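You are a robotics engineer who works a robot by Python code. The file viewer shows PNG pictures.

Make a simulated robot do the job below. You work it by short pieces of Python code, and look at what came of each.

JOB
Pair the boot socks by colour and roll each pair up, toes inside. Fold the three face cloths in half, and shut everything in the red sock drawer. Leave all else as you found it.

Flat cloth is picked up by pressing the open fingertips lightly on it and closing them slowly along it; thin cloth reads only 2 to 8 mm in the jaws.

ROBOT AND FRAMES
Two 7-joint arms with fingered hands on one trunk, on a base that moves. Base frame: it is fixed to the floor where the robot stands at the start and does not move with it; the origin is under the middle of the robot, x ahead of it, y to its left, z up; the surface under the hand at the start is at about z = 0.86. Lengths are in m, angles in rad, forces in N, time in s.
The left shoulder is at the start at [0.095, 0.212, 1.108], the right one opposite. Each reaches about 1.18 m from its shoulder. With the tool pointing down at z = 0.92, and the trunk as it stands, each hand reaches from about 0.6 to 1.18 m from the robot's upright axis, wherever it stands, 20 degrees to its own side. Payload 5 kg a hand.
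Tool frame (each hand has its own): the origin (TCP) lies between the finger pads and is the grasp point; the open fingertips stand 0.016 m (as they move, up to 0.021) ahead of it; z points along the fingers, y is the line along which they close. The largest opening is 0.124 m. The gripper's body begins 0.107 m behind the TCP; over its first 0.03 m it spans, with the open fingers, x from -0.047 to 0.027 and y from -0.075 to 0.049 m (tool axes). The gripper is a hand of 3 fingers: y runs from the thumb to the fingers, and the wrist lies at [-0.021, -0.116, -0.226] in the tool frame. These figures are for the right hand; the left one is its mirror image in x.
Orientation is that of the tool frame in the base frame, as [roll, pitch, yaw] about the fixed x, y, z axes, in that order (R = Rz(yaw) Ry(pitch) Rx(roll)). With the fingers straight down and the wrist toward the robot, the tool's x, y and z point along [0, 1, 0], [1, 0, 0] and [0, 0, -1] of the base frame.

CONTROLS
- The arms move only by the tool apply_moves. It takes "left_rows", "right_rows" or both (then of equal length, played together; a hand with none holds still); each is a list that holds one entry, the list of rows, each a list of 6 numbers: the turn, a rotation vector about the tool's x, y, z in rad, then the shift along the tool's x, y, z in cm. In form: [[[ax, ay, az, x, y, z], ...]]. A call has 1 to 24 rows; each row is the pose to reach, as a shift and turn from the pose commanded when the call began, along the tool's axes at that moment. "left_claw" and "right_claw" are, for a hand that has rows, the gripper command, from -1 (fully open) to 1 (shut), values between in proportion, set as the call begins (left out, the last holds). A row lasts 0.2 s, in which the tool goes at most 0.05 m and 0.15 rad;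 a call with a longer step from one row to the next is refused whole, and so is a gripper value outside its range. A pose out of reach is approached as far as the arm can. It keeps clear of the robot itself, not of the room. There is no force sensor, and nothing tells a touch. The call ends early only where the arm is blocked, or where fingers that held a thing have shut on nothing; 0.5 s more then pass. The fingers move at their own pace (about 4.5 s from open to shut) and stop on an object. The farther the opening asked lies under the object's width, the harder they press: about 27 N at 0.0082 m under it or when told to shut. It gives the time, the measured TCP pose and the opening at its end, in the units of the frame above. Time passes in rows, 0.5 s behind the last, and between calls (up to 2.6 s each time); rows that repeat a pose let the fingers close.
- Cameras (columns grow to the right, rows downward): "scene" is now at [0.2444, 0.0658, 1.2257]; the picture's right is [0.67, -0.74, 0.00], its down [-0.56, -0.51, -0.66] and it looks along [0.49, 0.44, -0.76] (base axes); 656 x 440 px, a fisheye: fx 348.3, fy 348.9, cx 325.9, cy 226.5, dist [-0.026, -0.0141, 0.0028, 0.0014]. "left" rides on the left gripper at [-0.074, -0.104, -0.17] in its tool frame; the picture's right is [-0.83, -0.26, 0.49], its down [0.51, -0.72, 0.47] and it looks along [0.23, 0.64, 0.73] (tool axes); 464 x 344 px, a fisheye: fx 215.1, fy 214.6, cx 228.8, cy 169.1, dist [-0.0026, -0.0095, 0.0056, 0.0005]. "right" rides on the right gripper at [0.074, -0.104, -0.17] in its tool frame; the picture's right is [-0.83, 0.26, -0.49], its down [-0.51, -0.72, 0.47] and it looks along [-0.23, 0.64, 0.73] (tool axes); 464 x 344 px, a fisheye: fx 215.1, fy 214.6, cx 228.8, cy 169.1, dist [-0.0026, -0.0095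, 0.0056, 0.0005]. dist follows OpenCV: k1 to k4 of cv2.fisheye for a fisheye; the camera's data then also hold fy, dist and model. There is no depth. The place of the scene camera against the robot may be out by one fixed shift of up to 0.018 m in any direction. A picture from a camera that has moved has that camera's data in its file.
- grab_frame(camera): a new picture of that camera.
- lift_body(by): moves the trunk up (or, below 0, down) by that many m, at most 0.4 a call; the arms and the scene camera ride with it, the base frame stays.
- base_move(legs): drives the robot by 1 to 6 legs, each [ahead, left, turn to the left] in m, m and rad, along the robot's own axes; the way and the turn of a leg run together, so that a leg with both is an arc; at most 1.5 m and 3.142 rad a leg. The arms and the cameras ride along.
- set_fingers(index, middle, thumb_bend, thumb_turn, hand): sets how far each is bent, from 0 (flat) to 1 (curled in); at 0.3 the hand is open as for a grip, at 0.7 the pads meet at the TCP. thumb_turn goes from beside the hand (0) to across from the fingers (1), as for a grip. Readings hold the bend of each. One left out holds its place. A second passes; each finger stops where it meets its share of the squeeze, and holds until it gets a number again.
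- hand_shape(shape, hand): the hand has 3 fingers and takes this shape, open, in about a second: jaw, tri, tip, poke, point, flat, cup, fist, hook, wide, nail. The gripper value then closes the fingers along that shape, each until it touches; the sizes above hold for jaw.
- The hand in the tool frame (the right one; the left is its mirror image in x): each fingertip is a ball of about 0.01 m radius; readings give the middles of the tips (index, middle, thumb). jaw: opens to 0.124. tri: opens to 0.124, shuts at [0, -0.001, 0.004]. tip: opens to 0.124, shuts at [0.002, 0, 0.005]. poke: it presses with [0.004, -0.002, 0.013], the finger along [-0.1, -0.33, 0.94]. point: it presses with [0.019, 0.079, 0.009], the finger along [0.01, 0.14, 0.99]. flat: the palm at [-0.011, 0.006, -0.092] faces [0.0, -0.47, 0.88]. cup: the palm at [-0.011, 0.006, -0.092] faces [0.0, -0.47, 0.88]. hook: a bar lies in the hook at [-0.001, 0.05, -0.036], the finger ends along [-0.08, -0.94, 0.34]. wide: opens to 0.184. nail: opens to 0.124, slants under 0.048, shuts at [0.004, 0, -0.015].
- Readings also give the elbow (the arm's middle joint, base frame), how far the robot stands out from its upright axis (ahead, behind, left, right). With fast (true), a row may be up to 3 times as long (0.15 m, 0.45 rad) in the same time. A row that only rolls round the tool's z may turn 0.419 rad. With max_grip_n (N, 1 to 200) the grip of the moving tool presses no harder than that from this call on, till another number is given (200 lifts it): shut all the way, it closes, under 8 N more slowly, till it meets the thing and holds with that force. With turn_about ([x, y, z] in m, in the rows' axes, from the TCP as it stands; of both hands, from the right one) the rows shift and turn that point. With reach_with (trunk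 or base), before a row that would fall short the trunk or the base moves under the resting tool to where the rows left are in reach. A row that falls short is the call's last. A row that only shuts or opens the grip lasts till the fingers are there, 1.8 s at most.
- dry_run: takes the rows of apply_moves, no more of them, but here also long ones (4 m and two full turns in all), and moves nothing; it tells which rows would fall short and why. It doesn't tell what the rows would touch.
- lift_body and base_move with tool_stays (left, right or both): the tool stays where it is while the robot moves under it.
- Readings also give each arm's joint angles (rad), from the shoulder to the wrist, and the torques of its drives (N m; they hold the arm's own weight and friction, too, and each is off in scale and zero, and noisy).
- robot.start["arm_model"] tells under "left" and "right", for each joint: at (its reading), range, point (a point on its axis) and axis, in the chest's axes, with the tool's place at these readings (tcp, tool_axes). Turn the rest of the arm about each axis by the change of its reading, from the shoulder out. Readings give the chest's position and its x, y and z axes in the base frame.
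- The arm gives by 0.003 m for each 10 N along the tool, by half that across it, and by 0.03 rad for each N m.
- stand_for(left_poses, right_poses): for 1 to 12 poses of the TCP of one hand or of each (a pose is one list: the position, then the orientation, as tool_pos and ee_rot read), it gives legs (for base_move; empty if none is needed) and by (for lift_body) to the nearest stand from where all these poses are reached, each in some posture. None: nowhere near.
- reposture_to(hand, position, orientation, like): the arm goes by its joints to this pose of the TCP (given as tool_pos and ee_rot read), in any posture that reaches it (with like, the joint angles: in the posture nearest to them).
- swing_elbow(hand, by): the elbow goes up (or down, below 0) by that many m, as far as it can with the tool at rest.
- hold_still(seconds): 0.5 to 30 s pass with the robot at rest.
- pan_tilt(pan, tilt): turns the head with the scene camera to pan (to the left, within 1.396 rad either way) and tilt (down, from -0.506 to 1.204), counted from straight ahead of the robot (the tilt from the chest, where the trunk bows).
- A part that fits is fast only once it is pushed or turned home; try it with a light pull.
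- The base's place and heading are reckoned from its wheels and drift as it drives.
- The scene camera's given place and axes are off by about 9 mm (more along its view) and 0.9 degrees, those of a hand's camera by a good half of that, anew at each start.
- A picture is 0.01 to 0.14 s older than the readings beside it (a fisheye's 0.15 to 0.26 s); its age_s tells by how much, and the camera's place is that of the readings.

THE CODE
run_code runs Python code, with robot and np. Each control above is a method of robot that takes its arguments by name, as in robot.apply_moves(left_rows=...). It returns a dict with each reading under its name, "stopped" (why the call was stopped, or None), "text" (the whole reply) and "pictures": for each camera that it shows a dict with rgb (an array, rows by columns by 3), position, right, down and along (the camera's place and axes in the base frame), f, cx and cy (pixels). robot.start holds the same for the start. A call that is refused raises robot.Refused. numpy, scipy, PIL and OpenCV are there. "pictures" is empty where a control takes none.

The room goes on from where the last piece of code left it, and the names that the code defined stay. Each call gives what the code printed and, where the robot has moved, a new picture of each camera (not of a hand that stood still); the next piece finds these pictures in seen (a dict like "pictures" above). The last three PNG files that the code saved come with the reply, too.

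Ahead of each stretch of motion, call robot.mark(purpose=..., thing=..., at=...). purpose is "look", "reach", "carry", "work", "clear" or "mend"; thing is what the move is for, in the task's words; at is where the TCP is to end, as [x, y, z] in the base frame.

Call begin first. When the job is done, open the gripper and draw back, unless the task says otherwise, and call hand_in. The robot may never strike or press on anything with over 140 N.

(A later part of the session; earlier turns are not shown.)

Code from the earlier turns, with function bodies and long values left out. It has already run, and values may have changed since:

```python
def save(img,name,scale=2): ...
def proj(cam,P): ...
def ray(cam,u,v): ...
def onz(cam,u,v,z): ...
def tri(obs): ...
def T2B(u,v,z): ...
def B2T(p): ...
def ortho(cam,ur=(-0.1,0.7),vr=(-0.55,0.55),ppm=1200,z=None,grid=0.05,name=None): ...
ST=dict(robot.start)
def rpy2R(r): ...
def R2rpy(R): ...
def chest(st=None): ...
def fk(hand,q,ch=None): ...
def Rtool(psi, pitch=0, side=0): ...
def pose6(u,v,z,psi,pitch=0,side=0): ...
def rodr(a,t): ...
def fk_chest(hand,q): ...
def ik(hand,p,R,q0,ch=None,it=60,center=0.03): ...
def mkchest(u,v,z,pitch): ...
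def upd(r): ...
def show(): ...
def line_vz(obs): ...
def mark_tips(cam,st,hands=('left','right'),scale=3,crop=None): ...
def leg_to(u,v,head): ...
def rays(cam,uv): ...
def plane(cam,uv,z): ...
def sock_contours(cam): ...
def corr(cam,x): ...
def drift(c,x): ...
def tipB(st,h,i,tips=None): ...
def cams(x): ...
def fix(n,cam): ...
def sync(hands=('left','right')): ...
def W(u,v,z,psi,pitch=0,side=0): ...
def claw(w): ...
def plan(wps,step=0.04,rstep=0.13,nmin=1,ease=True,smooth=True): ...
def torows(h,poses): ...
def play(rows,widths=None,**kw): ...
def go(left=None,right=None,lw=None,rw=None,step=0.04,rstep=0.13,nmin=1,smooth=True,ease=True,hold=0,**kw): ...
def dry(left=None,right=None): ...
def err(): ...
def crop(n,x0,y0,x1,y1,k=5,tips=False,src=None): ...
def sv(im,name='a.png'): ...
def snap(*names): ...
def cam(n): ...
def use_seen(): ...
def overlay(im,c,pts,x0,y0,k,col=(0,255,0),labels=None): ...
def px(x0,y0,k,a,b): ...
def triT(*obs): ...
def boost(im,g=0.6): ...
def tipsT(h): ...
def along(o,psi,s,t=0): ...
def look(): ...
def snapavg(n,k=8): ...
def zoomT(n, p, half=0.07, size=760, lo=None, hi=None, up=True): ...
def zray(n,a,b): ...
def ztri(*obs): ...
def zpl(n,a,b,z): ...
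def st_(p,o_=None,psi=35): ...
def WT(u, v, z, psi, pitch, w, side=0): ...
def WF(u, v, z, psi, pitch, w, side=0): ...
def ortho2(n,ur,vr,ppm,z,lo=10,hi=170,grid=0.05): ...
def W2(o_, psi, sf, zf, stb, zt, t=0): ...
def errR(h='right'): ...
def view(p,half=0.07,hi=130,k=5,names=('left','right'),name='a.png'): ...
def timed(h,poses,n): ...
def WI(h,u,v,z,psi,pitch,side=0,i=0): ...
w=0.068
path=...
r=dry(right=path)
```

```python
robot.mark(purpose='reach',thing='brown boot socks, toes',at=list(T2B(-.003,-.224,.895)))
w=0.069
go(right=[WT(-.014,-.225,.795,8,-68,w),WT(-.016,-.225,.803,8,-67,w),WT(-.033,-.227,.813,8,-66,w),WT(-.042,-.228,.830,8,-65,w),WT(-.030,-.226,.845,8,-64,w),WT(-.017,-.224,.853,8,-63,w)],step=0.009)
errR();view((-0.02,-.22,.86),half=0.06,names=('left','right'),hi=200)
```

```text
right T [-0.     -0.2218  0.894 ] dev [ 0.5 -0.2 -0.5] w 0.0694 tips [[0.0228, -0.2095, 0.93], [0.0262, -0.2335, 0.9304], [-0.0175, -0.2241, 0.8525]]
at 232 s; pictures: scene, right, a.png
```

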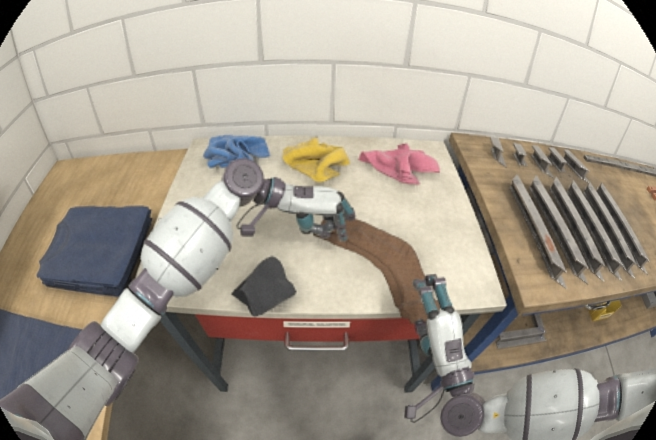

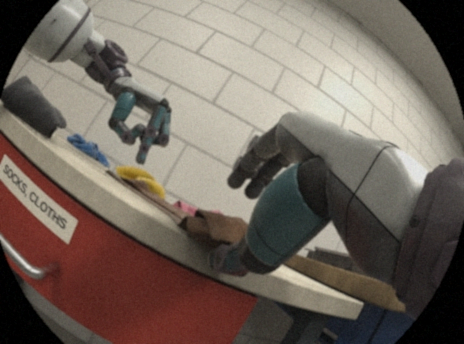

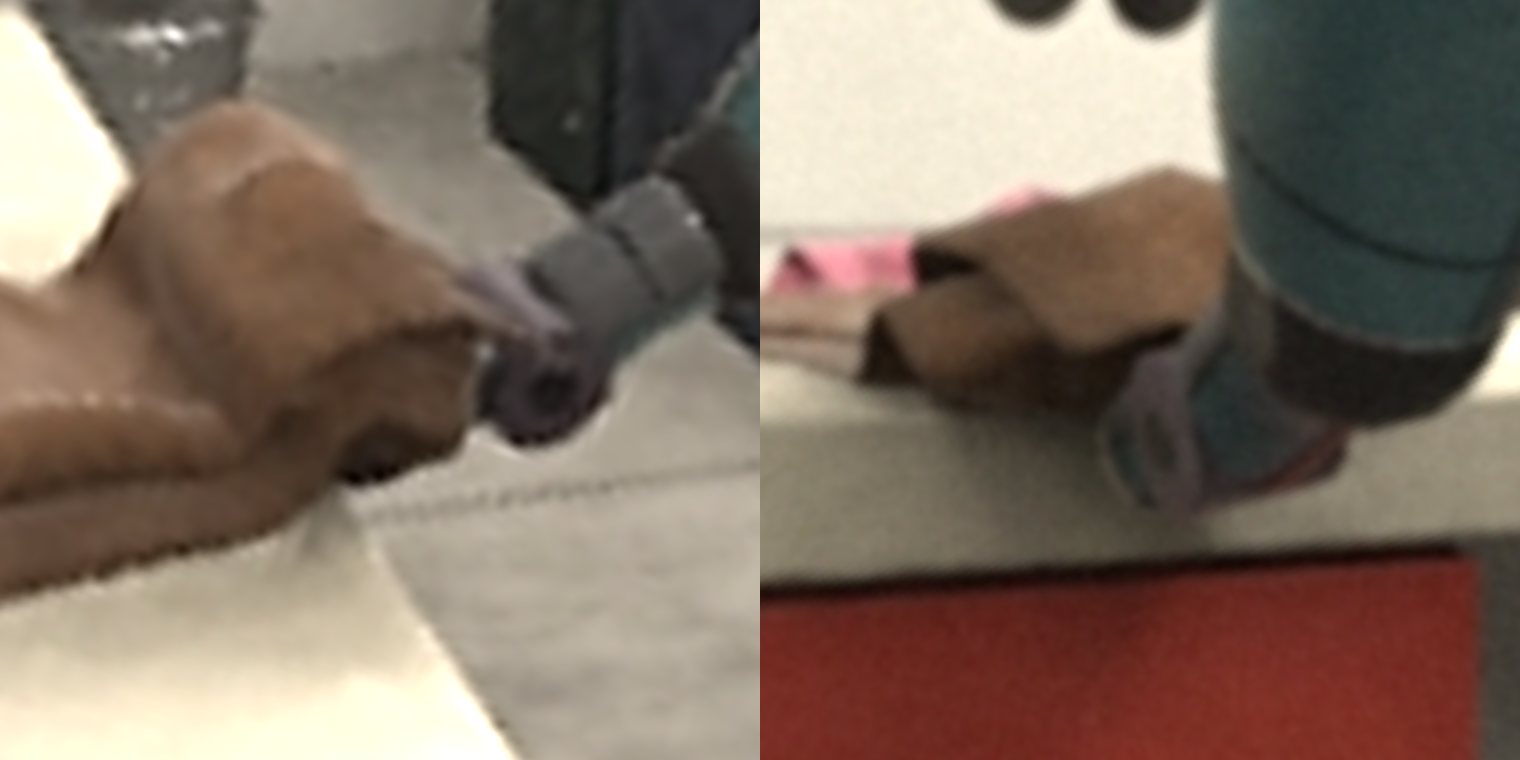

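```python
robot.mark(purpose='work',thing='brown boot socks, rolling',at=list(T2B(-.012,-.222,.905)))
p1=WT(-.025,-.225,.862,8,-63,0.04);p2=WT(-.024,-.225,.866,8,-62,0)
play({'right':timed('right',[p1,p2,p2],[5,8,2])},{'right':0})
errR();view((-0.02,-.22,.87),half=0.06,names=('left','right'),hi=200,name='b.png')
go(right=[W(-.020,-.224,.894,8,-42),W(-.012,-.223,.906,8,-10)],step=0.012,rstep=0.14)
errR();view((-0.005,-.22,.885),half=0.06,names=('left','right'),hi=200)
```

```text
right T [-0.0221 -0.2251  0.8767] dev [ 0.8 -0.3 -0. ] w 0.0 tips [[-0.0151, -0.2156, 0.8785], [-0.0135, -0.2398, 0.8782], [-0.0234, -0.2252, 0.8639]]
right T [-0.0112 -0.2231  0.906 ] dev [ 0.8 -0.1  0. ] w 0.0 tips [[-0.0047, -0.2137, 0.9014], [-0.0038, -0.2379, 0.9019], [-0.021, -0.2256, 0.8993]]
at 238 s; pictures: scene, right, b.png, a.png
```

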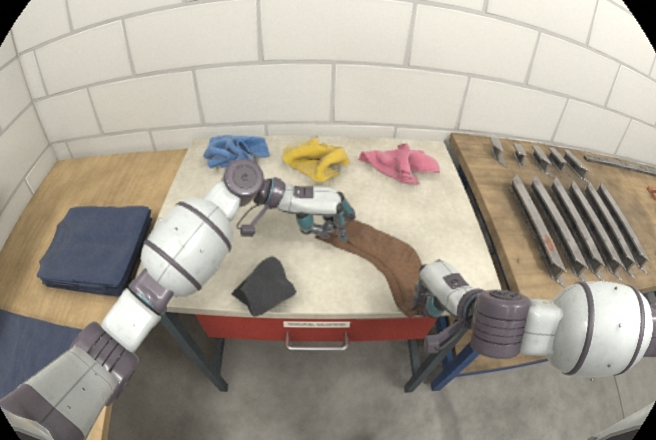

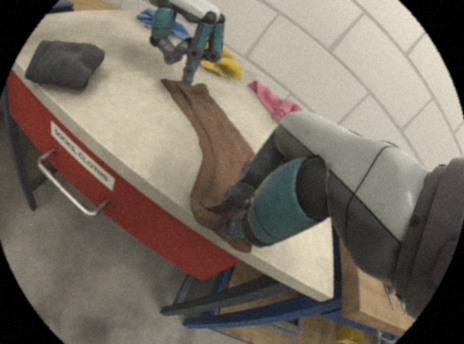

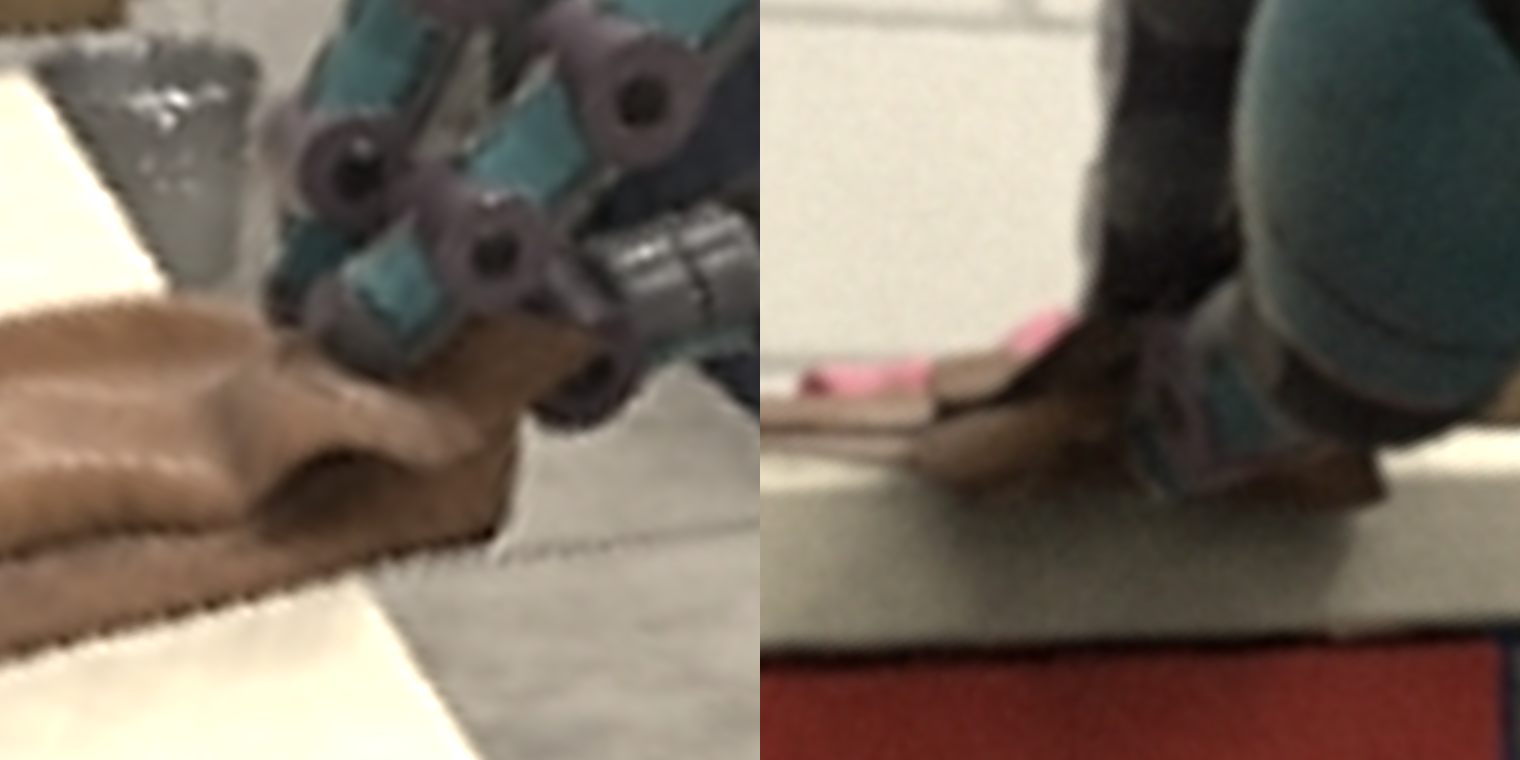

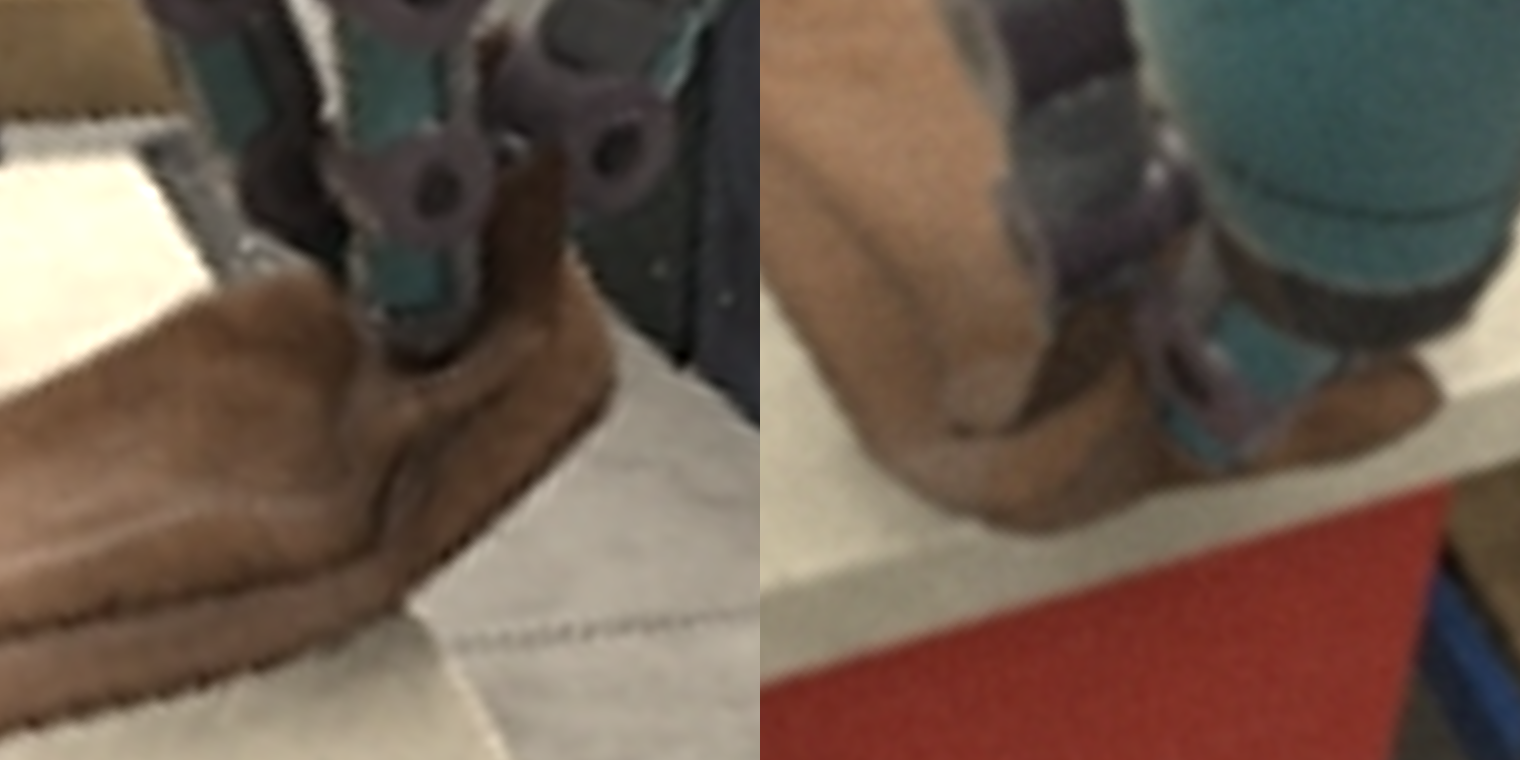

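```python
robot.mark(purpose='work',thing='brown boot socks, rolling',at=list(T2B(.04,-.218,.888)))
go(right=[W(.004,-.221,.910,8,20),W(.031,-.217,.895,8,43)],step=0.011,rstep=0.14)
errR();view((0.02,-.22,.878),half=0.06,names=('left','right'),hi=200,name='b.png')
```

```text
right T [ 0.0319 -0.2171  0.8957] dev [ 0.9 -0.1  0.7] w 0.0 tips [[0.0318, -0.2086, 0.8868], [0.0339, -0.2327, 0.8891], [0.0208, -0.2197, 0.8997]]
at 240 s; pictures: scene, right, b.png
```

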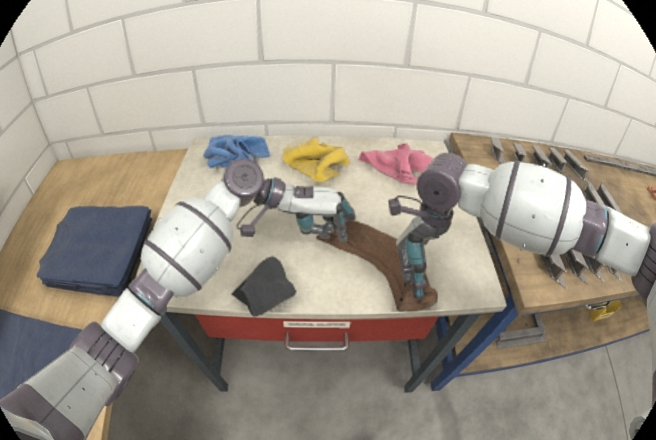

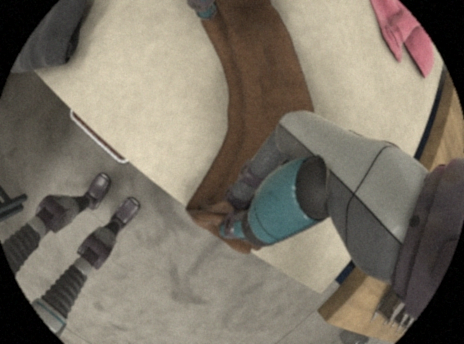

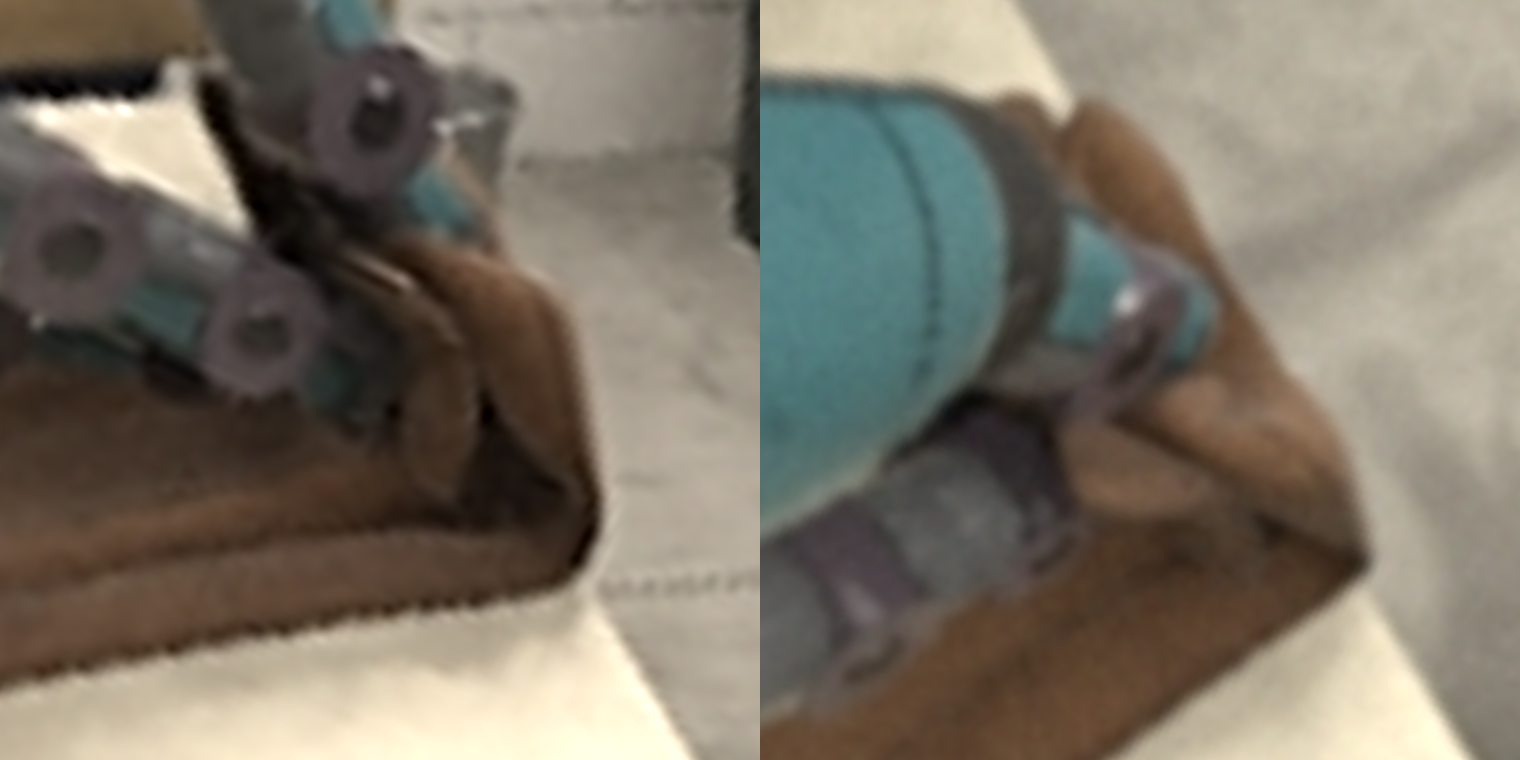

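```python
oe=(0.0,-.221)
p0=W(.039,-.216,.891,8,40);p1,_=W2(oe,8,0.060,.882,0.028,.890);p2,w=W2(oe,8,0.084,.882,0.031,.879)
play({'right':timed('right',[p0,p1,p2],[1,3,3])},{'right':w})
errR();view((0.03,-.218,.872),half=0.06,names=('left','right'),hi=200,name='b.png')
```

```text
right T [ 0.0573 -0.2129  0.8853] dev [0.6 0.2 0.3] w 0.0337 tips [[0.0826, -0.2018, 0.8814], [0.086, -0.2251, 0.8817], [0.0295, -0.2161, 0.8813]]
at 242 s; pictures: scene, right, b.png
```

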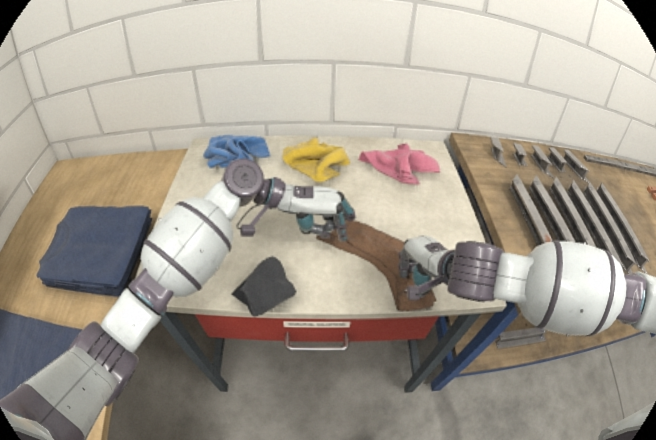

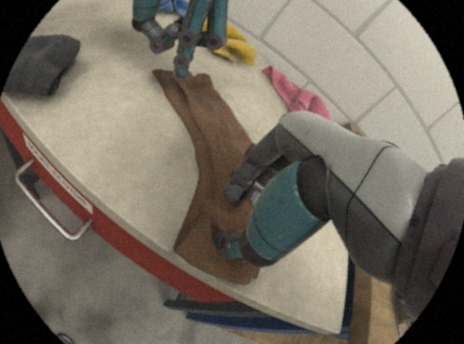

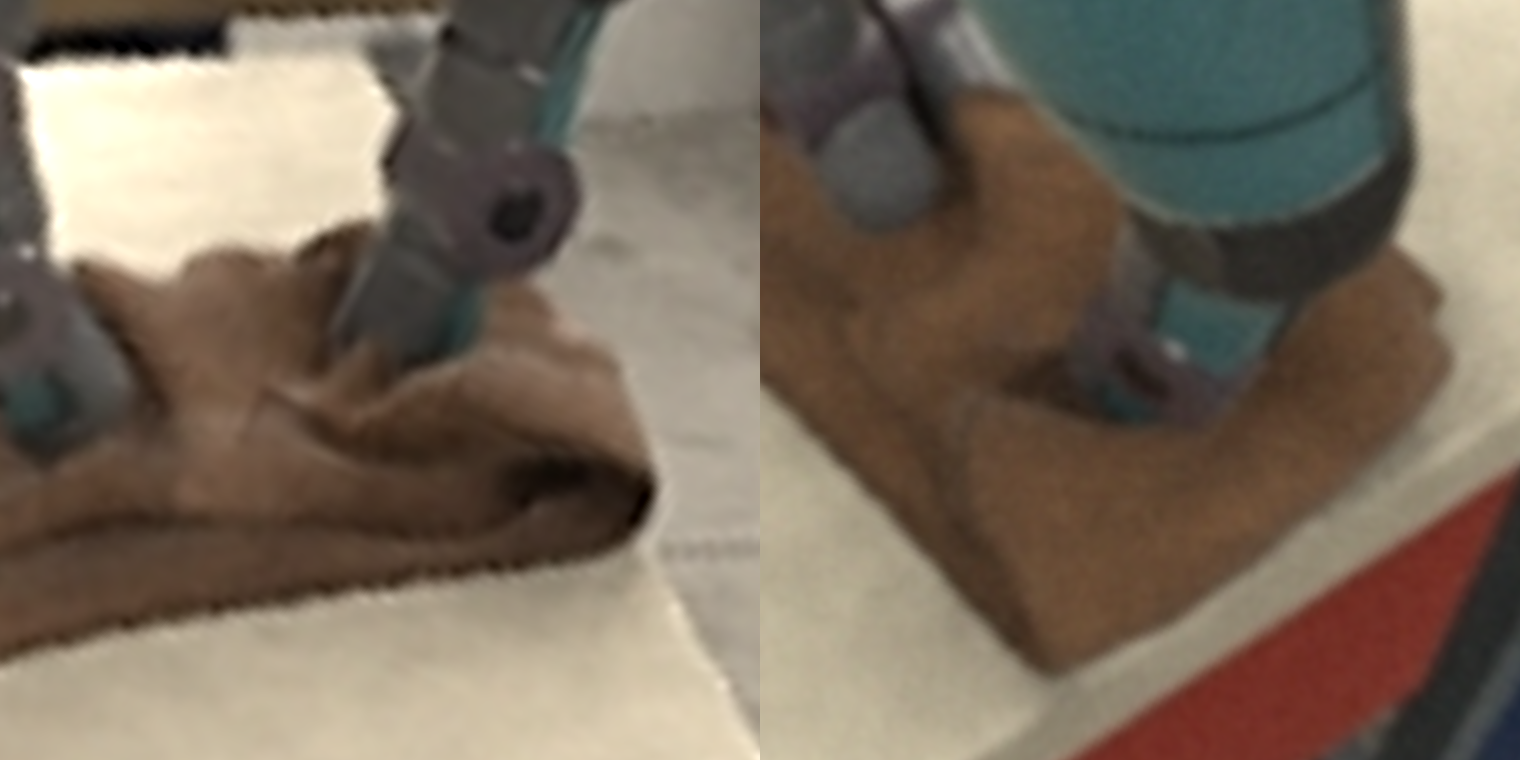

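```python
robot.mark(purpose='work',thing='brown boot socks, rolling',at=list(T2B(-.02,-.222,.845)))
w=0.06
go(right=[WF(.090,-.2125,.895,8,-2,0.04),WF(.075,-.214,.922,8,-18,0.052),WF(.040,-.217,.920,7,-40,w),WF(.037,-.217,.897,7,-43,w),WF(.038,-.217,.874,7,-43,w)],rw=w,step=0.013,rstep=0.13)
errR()
go(right=[WF(.020,-.219,.874,7,-51,w),WF(.002,-.221,.874,7,-62,w)],step=0.010)
errR();view((0.0,-.22,.865),half=0.065,names=('left','right'),hi=200,name='b.png')
```

```text
right T [ 0.0056 -0.2212  0.8514] dev [ 0.1 -0.2  1. ] w 0.0598 tips [[0.0374, -0.2093, 0.8746], [0.0401, -0.233, 0.8751], [-0.0217, -0.2247, 0.8214]]
right T [-0.0199 -0.2247  0.8418] dev [ 1.1 -0.9  0.8] w 0.0598 tips [[0.0028, -0.2127, 0.8742], [0.0061, -0.2375, 0.8753], [-0.0363, -0.2269, 0.8046]]
at 246 s; pictures: scene, right, b.png
```

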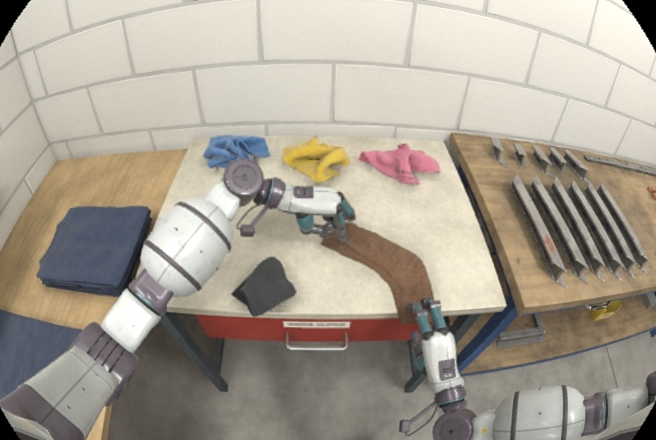

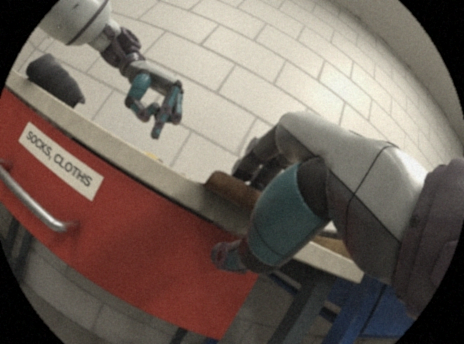

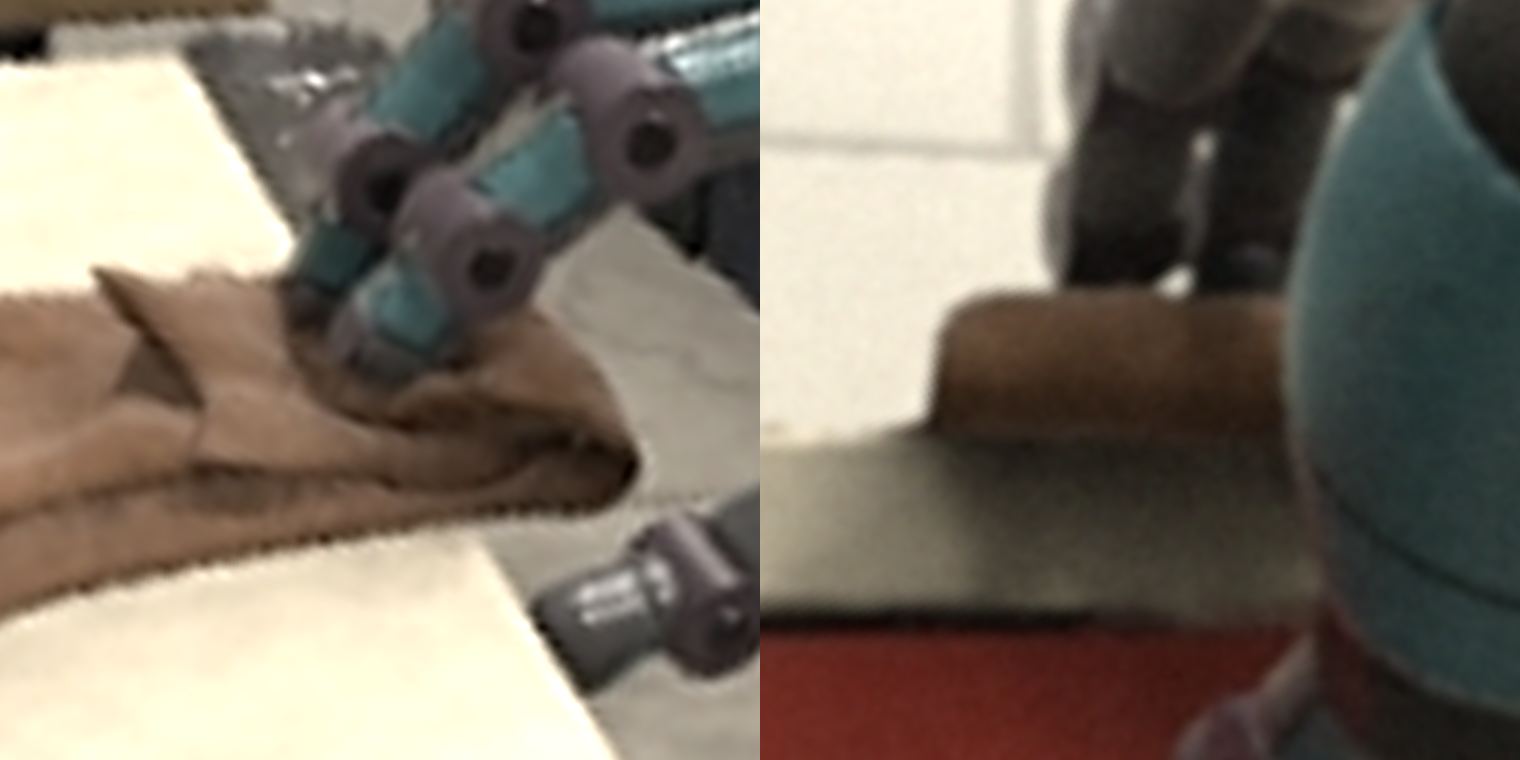

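```python
oe=(0.0,-.222)
robot.mark(purpose='work',thing='brown boot socks, rolling',at=list(T2B(0.045,-.216,.897)))
pB,_=W2(oe,7,0.001,.875,-0.019,.835);pC,_=W2(oe,7,-0.002,.879,-0.016,.853);pD=WT(-.015,-.224,.863,7,-63,0)
play({'right':timed('right',[pB,pC,pD,pD],[6,3,3,2])},{'right':0})
errR()
go(right=[W(-.009,-.223,.896,7,-42),W(.001,-.222,.910,8,-10),W(.019,-.220,.914,9,20),W(.046,-.216,.898,10,45)],step=0.012,rstep=0.14)
errR();view((0.03,-.218,.88),half=0.065,names=('left','right'),hi=200,name='b.png')
```

```text
right T [-0.0138 -0.2242  0.8749] dev [ 0.3 -0.3  1.2] w 0.0 tips [[-0.0072, -0.2143, 0.8761], [-0.0042, -0.239, 0.8785], [-0.0166, -0.2277, 0.86]]
right T [ 0.0466 -0.2165  0.8979] dev [ 0.6 -0.5 -0.1] w 0.0 tips [[0.044, -0.2066, 0.8905], [0.0504, -0.234, 0.891], [0.0332, -0.2208, 0.9068]]
at 253 s; pictures: scene, right, b.png
```

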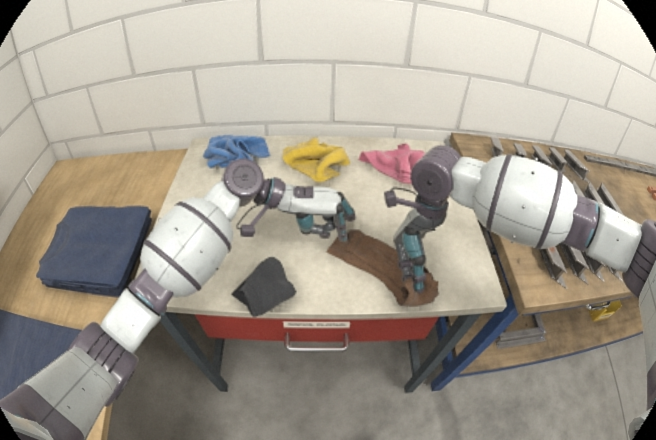

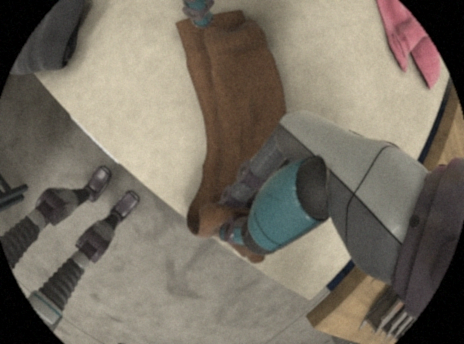

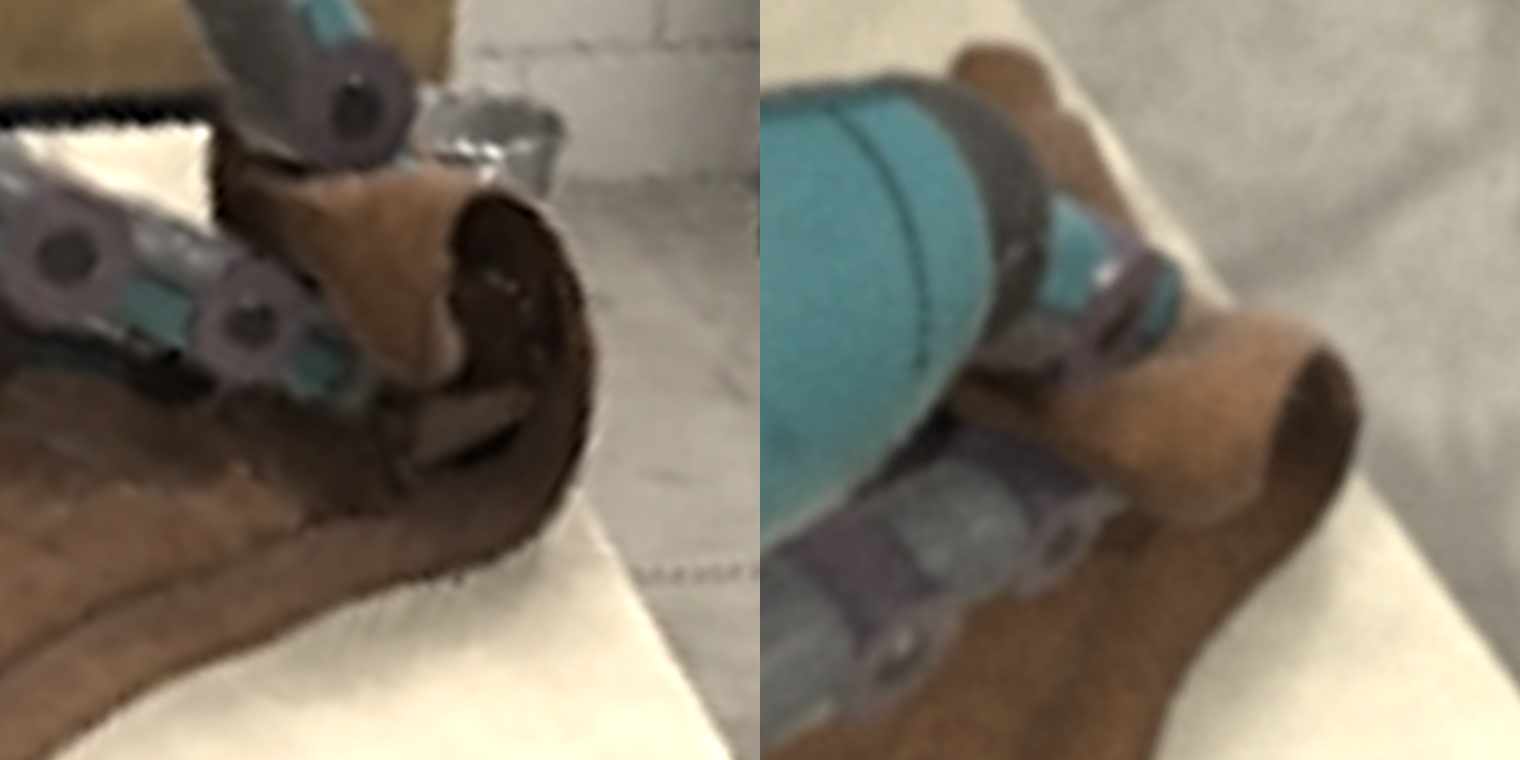

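```python
oe=(0.0,-.224)
p0=W(.056,-.214,.893,11,44);p1,_=W2(oe,11,0.078,.882,0.046,.893);p2,w=W2(oe,12,0.102,.881,0.049,.886)
play({'right':timed('right',[p0,p1,p2],[2,3,3])},{'right':w})
errR();view((0.045,-.215,.875),half=0.065,names=('left','right'),hi=200,name='b.png')
snapavg('scene',3)
sv(np.hstack([ortho2('scene',(-0.05,0.3),(-0.35,0.05),1700,0.866,hi=230),ortho2('right',(-0.05,0.3),(-0.35,0.05),1700,0.866,hi=230)]),'a.png')
```

```text
right T [ 0.0742 -0.2089  0.8889] dev [-0.  -0.7  0.9] w 0.034 tips [[0.0972, -0.1962, 0.881], [0.1024, -0.2188, 0.8816], [0.0473, -0.2145, 0.8878]]
at 256 s; pictures: scene, right, b.png, a.png
```

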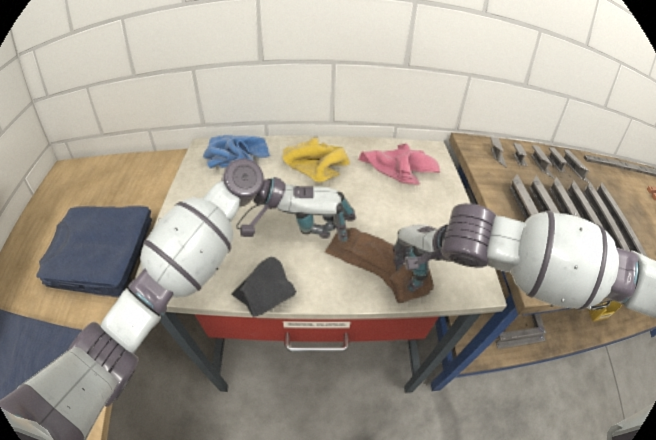

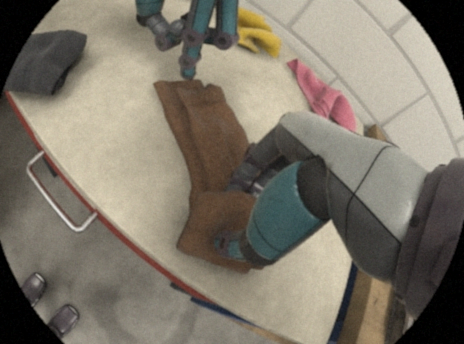

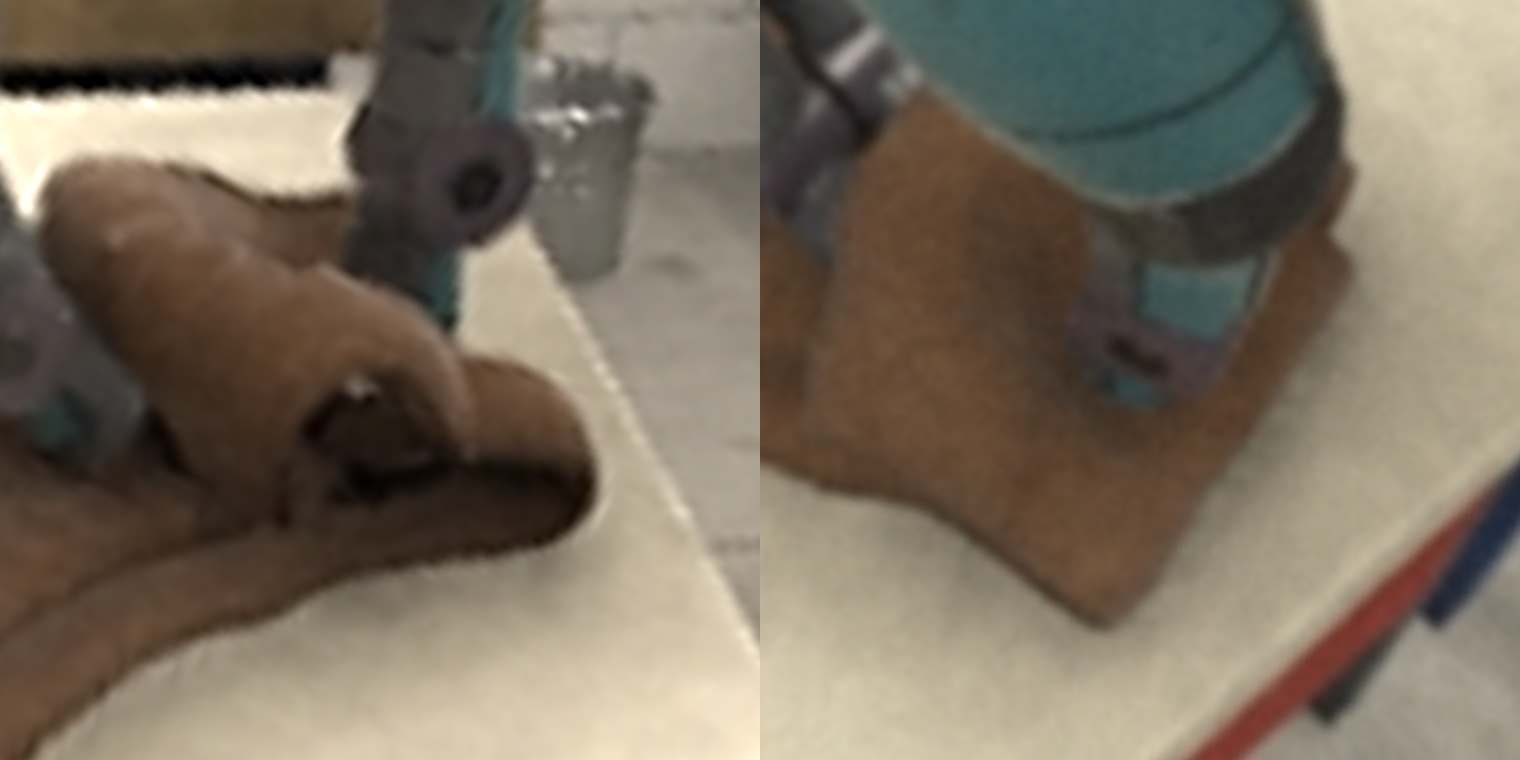

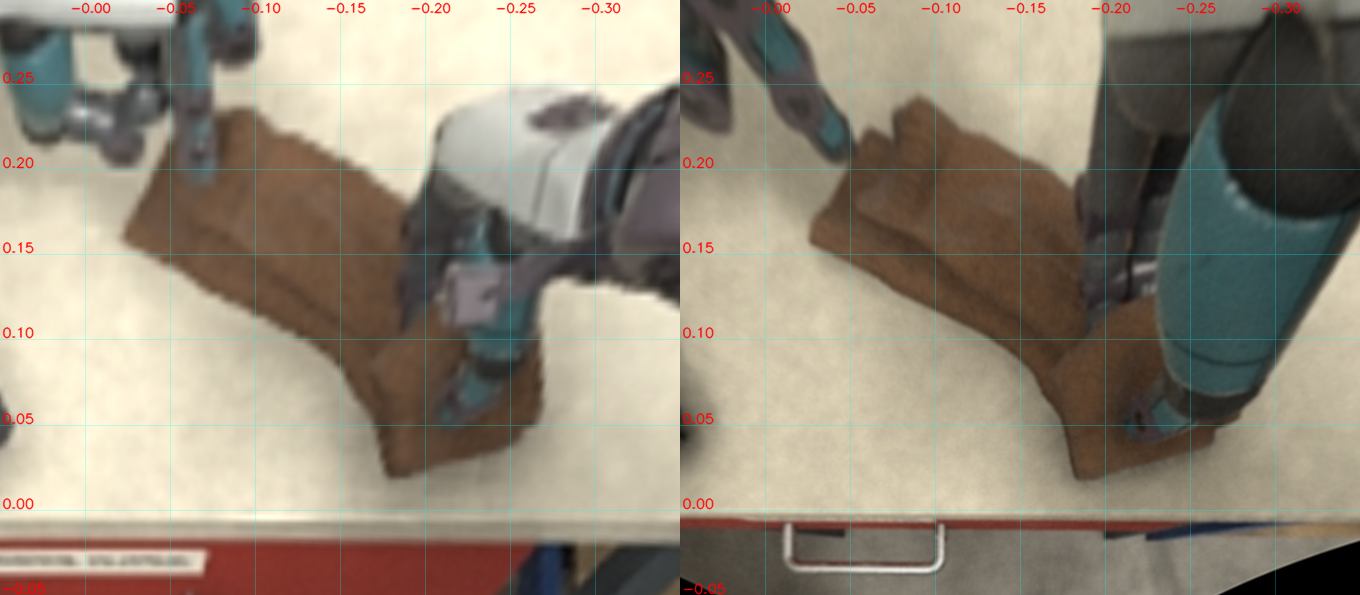

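```python
p1,_=W2(oe,12,0.103,.873,0.044,.885);p2,w=W2(oe,12,0.103,.873,0.012,.884)
play({'right':timed('right',[p1,p2],[2,5])},{'right':w})
errR();view((0.04,-.215,.875),half=0.065,names=('left','right'),hi=200,name='b.png')
```

```text
right T [ 0.0574 -0.2119  0.8835] dev [0.6 0.  0.5] w 0.0745 tips [[0.0991, -0.1951, 0.872], [0.1053, -0.2165, 0.8725], [0.011, -0.2218, 0.8849]]
at 258 s; pictures: scene, right, b.png
```

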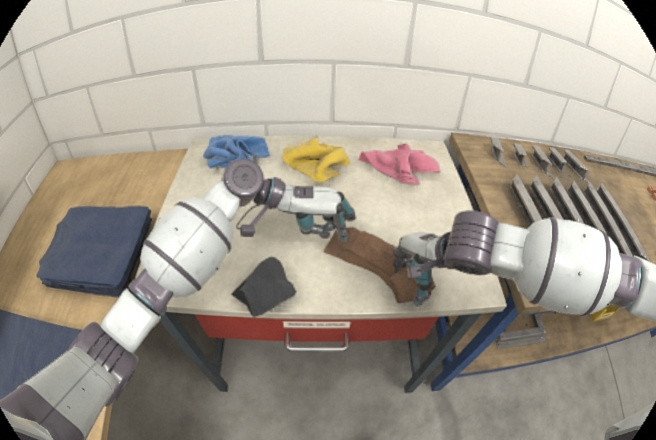

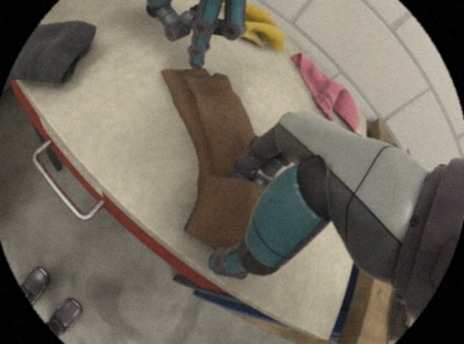

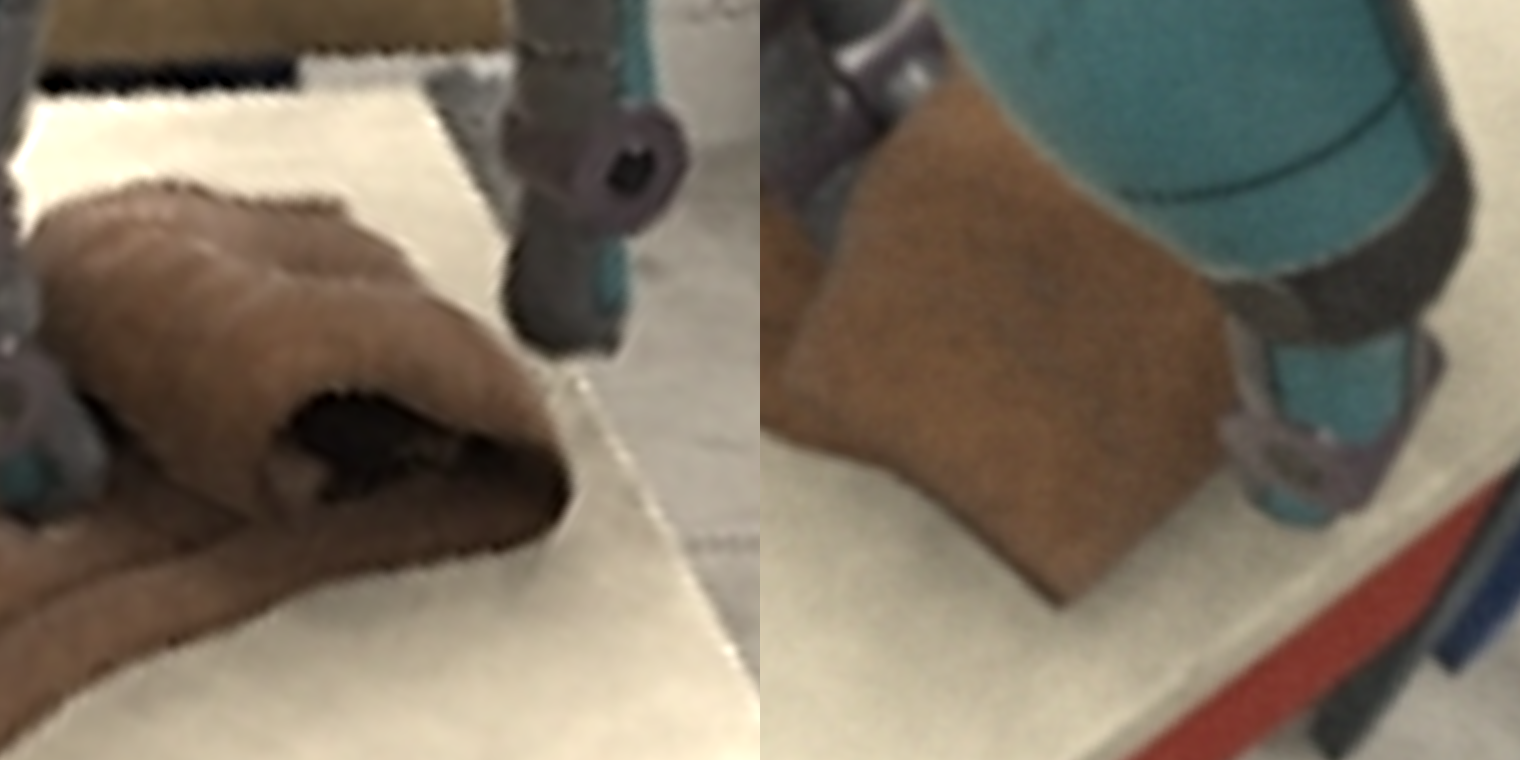

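```python
robot.mark(purpose='work',thing='brown boot socks, rolling',at=list(T2B(-.02,-.222,.848)))
w=0.074
go(right=[WF(.112,-.204,.893,12,3,w),WF(.100,-.206,.926,13,-14,w),WF(.064,-.213,.926,14,-26,w),WF(.060,-.214,.905,14,-26,w),WF(.061,-.214,.877,14,-26,w)],step=0.013,rstep=0.13)
errR()
go(right=[WF(.032,-.218,.877,9,-44,w),WF(.000,-.221,.877,5,-62,w)],rw=0.06,step=0.011)
errR();view((0.0,-.22,.868),half=0.065,names=('left','right'),hi=200,name='b.png')
```

```text
right T [ 0.0184 -0.2246  0.863 ] dev [0.5 0.2 2.1] w 0.0724 tips [[0.0583, -0.2064, 0.8783], [0.0643, -0.2286, 0.8789], [-0.021, -0.2343, 0.8385]]
right T [-0.0262 -0.2228  0.8412] dev [0.1 0.5 3.4] w 0.0564 tips [[-0.0035, -0.2114, 0.8757], [-0.0009, -0.2362, 0.8766], [-0.0377, -0.2235, 0.8126]]
at 263 s; pictures: scene, right, b.png
```

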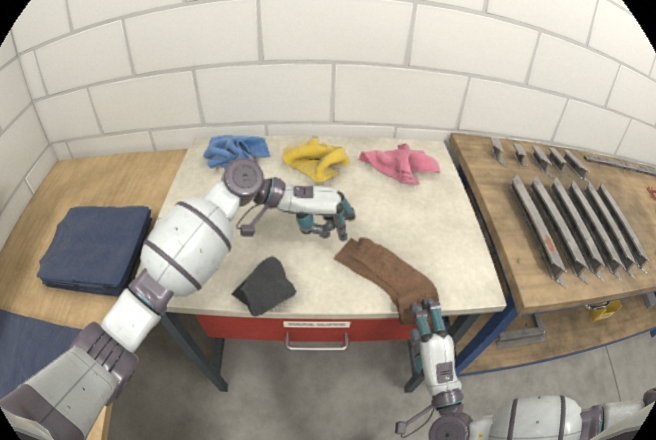

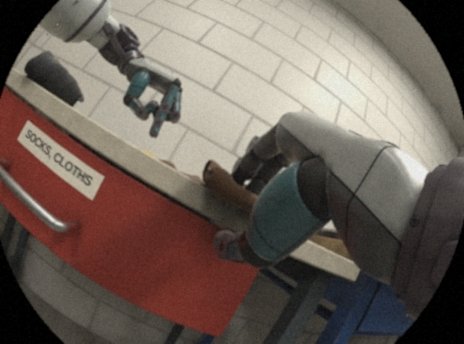

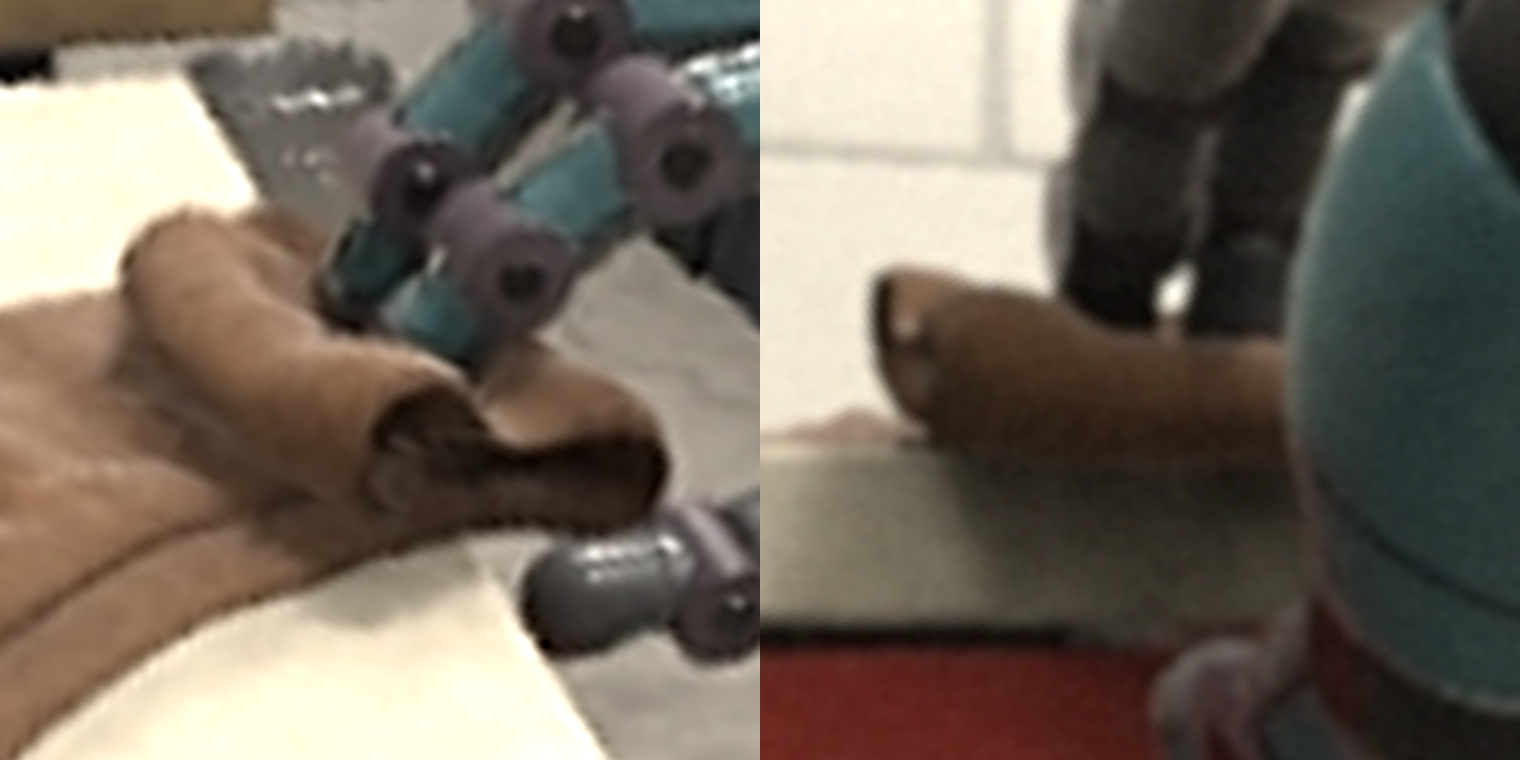

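```python
import inspect
snap('scene','left','right')
show()
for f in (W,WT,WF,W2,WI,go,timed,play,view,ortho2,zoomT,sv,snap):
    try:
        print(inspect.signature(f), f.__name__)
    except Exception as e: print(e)
from PIL import Image
for n in ('scene','left','right'):
    c=cam(n)
    Image.fromarray(c['rgb']).resize((c['rgb'].shape[1]*2,c['rgb'].shape[0]*2),Image.LANCZOS).save(f'/tmp/{n}.png')
```

```text
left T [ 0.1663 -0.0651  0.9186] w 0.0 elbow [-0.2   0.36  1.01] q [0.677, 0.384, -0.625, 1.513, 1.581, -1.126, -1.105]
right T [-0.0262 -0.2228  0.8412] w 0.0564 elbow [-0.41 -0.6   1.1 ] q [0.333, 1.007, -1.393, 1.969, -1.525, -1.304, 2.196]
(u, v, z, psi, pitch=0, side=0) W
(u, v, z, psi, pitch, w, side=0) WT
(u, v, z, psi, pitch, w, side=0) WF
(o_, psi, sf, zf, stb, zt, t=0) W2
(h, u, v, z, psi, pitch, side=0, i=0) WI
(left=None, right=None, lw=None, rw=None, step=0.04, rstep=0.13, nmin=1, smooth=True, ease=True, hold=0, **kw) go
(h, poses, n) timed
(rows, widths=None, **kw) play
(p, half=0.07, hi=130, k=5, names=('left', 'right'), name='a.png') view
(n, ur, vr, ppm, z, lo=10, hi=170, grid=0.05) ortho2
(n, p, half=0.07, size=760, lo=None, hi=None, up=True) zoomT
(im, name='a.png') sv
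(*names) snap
at 263 s; pictures: scene.png, left.png, right.png
```

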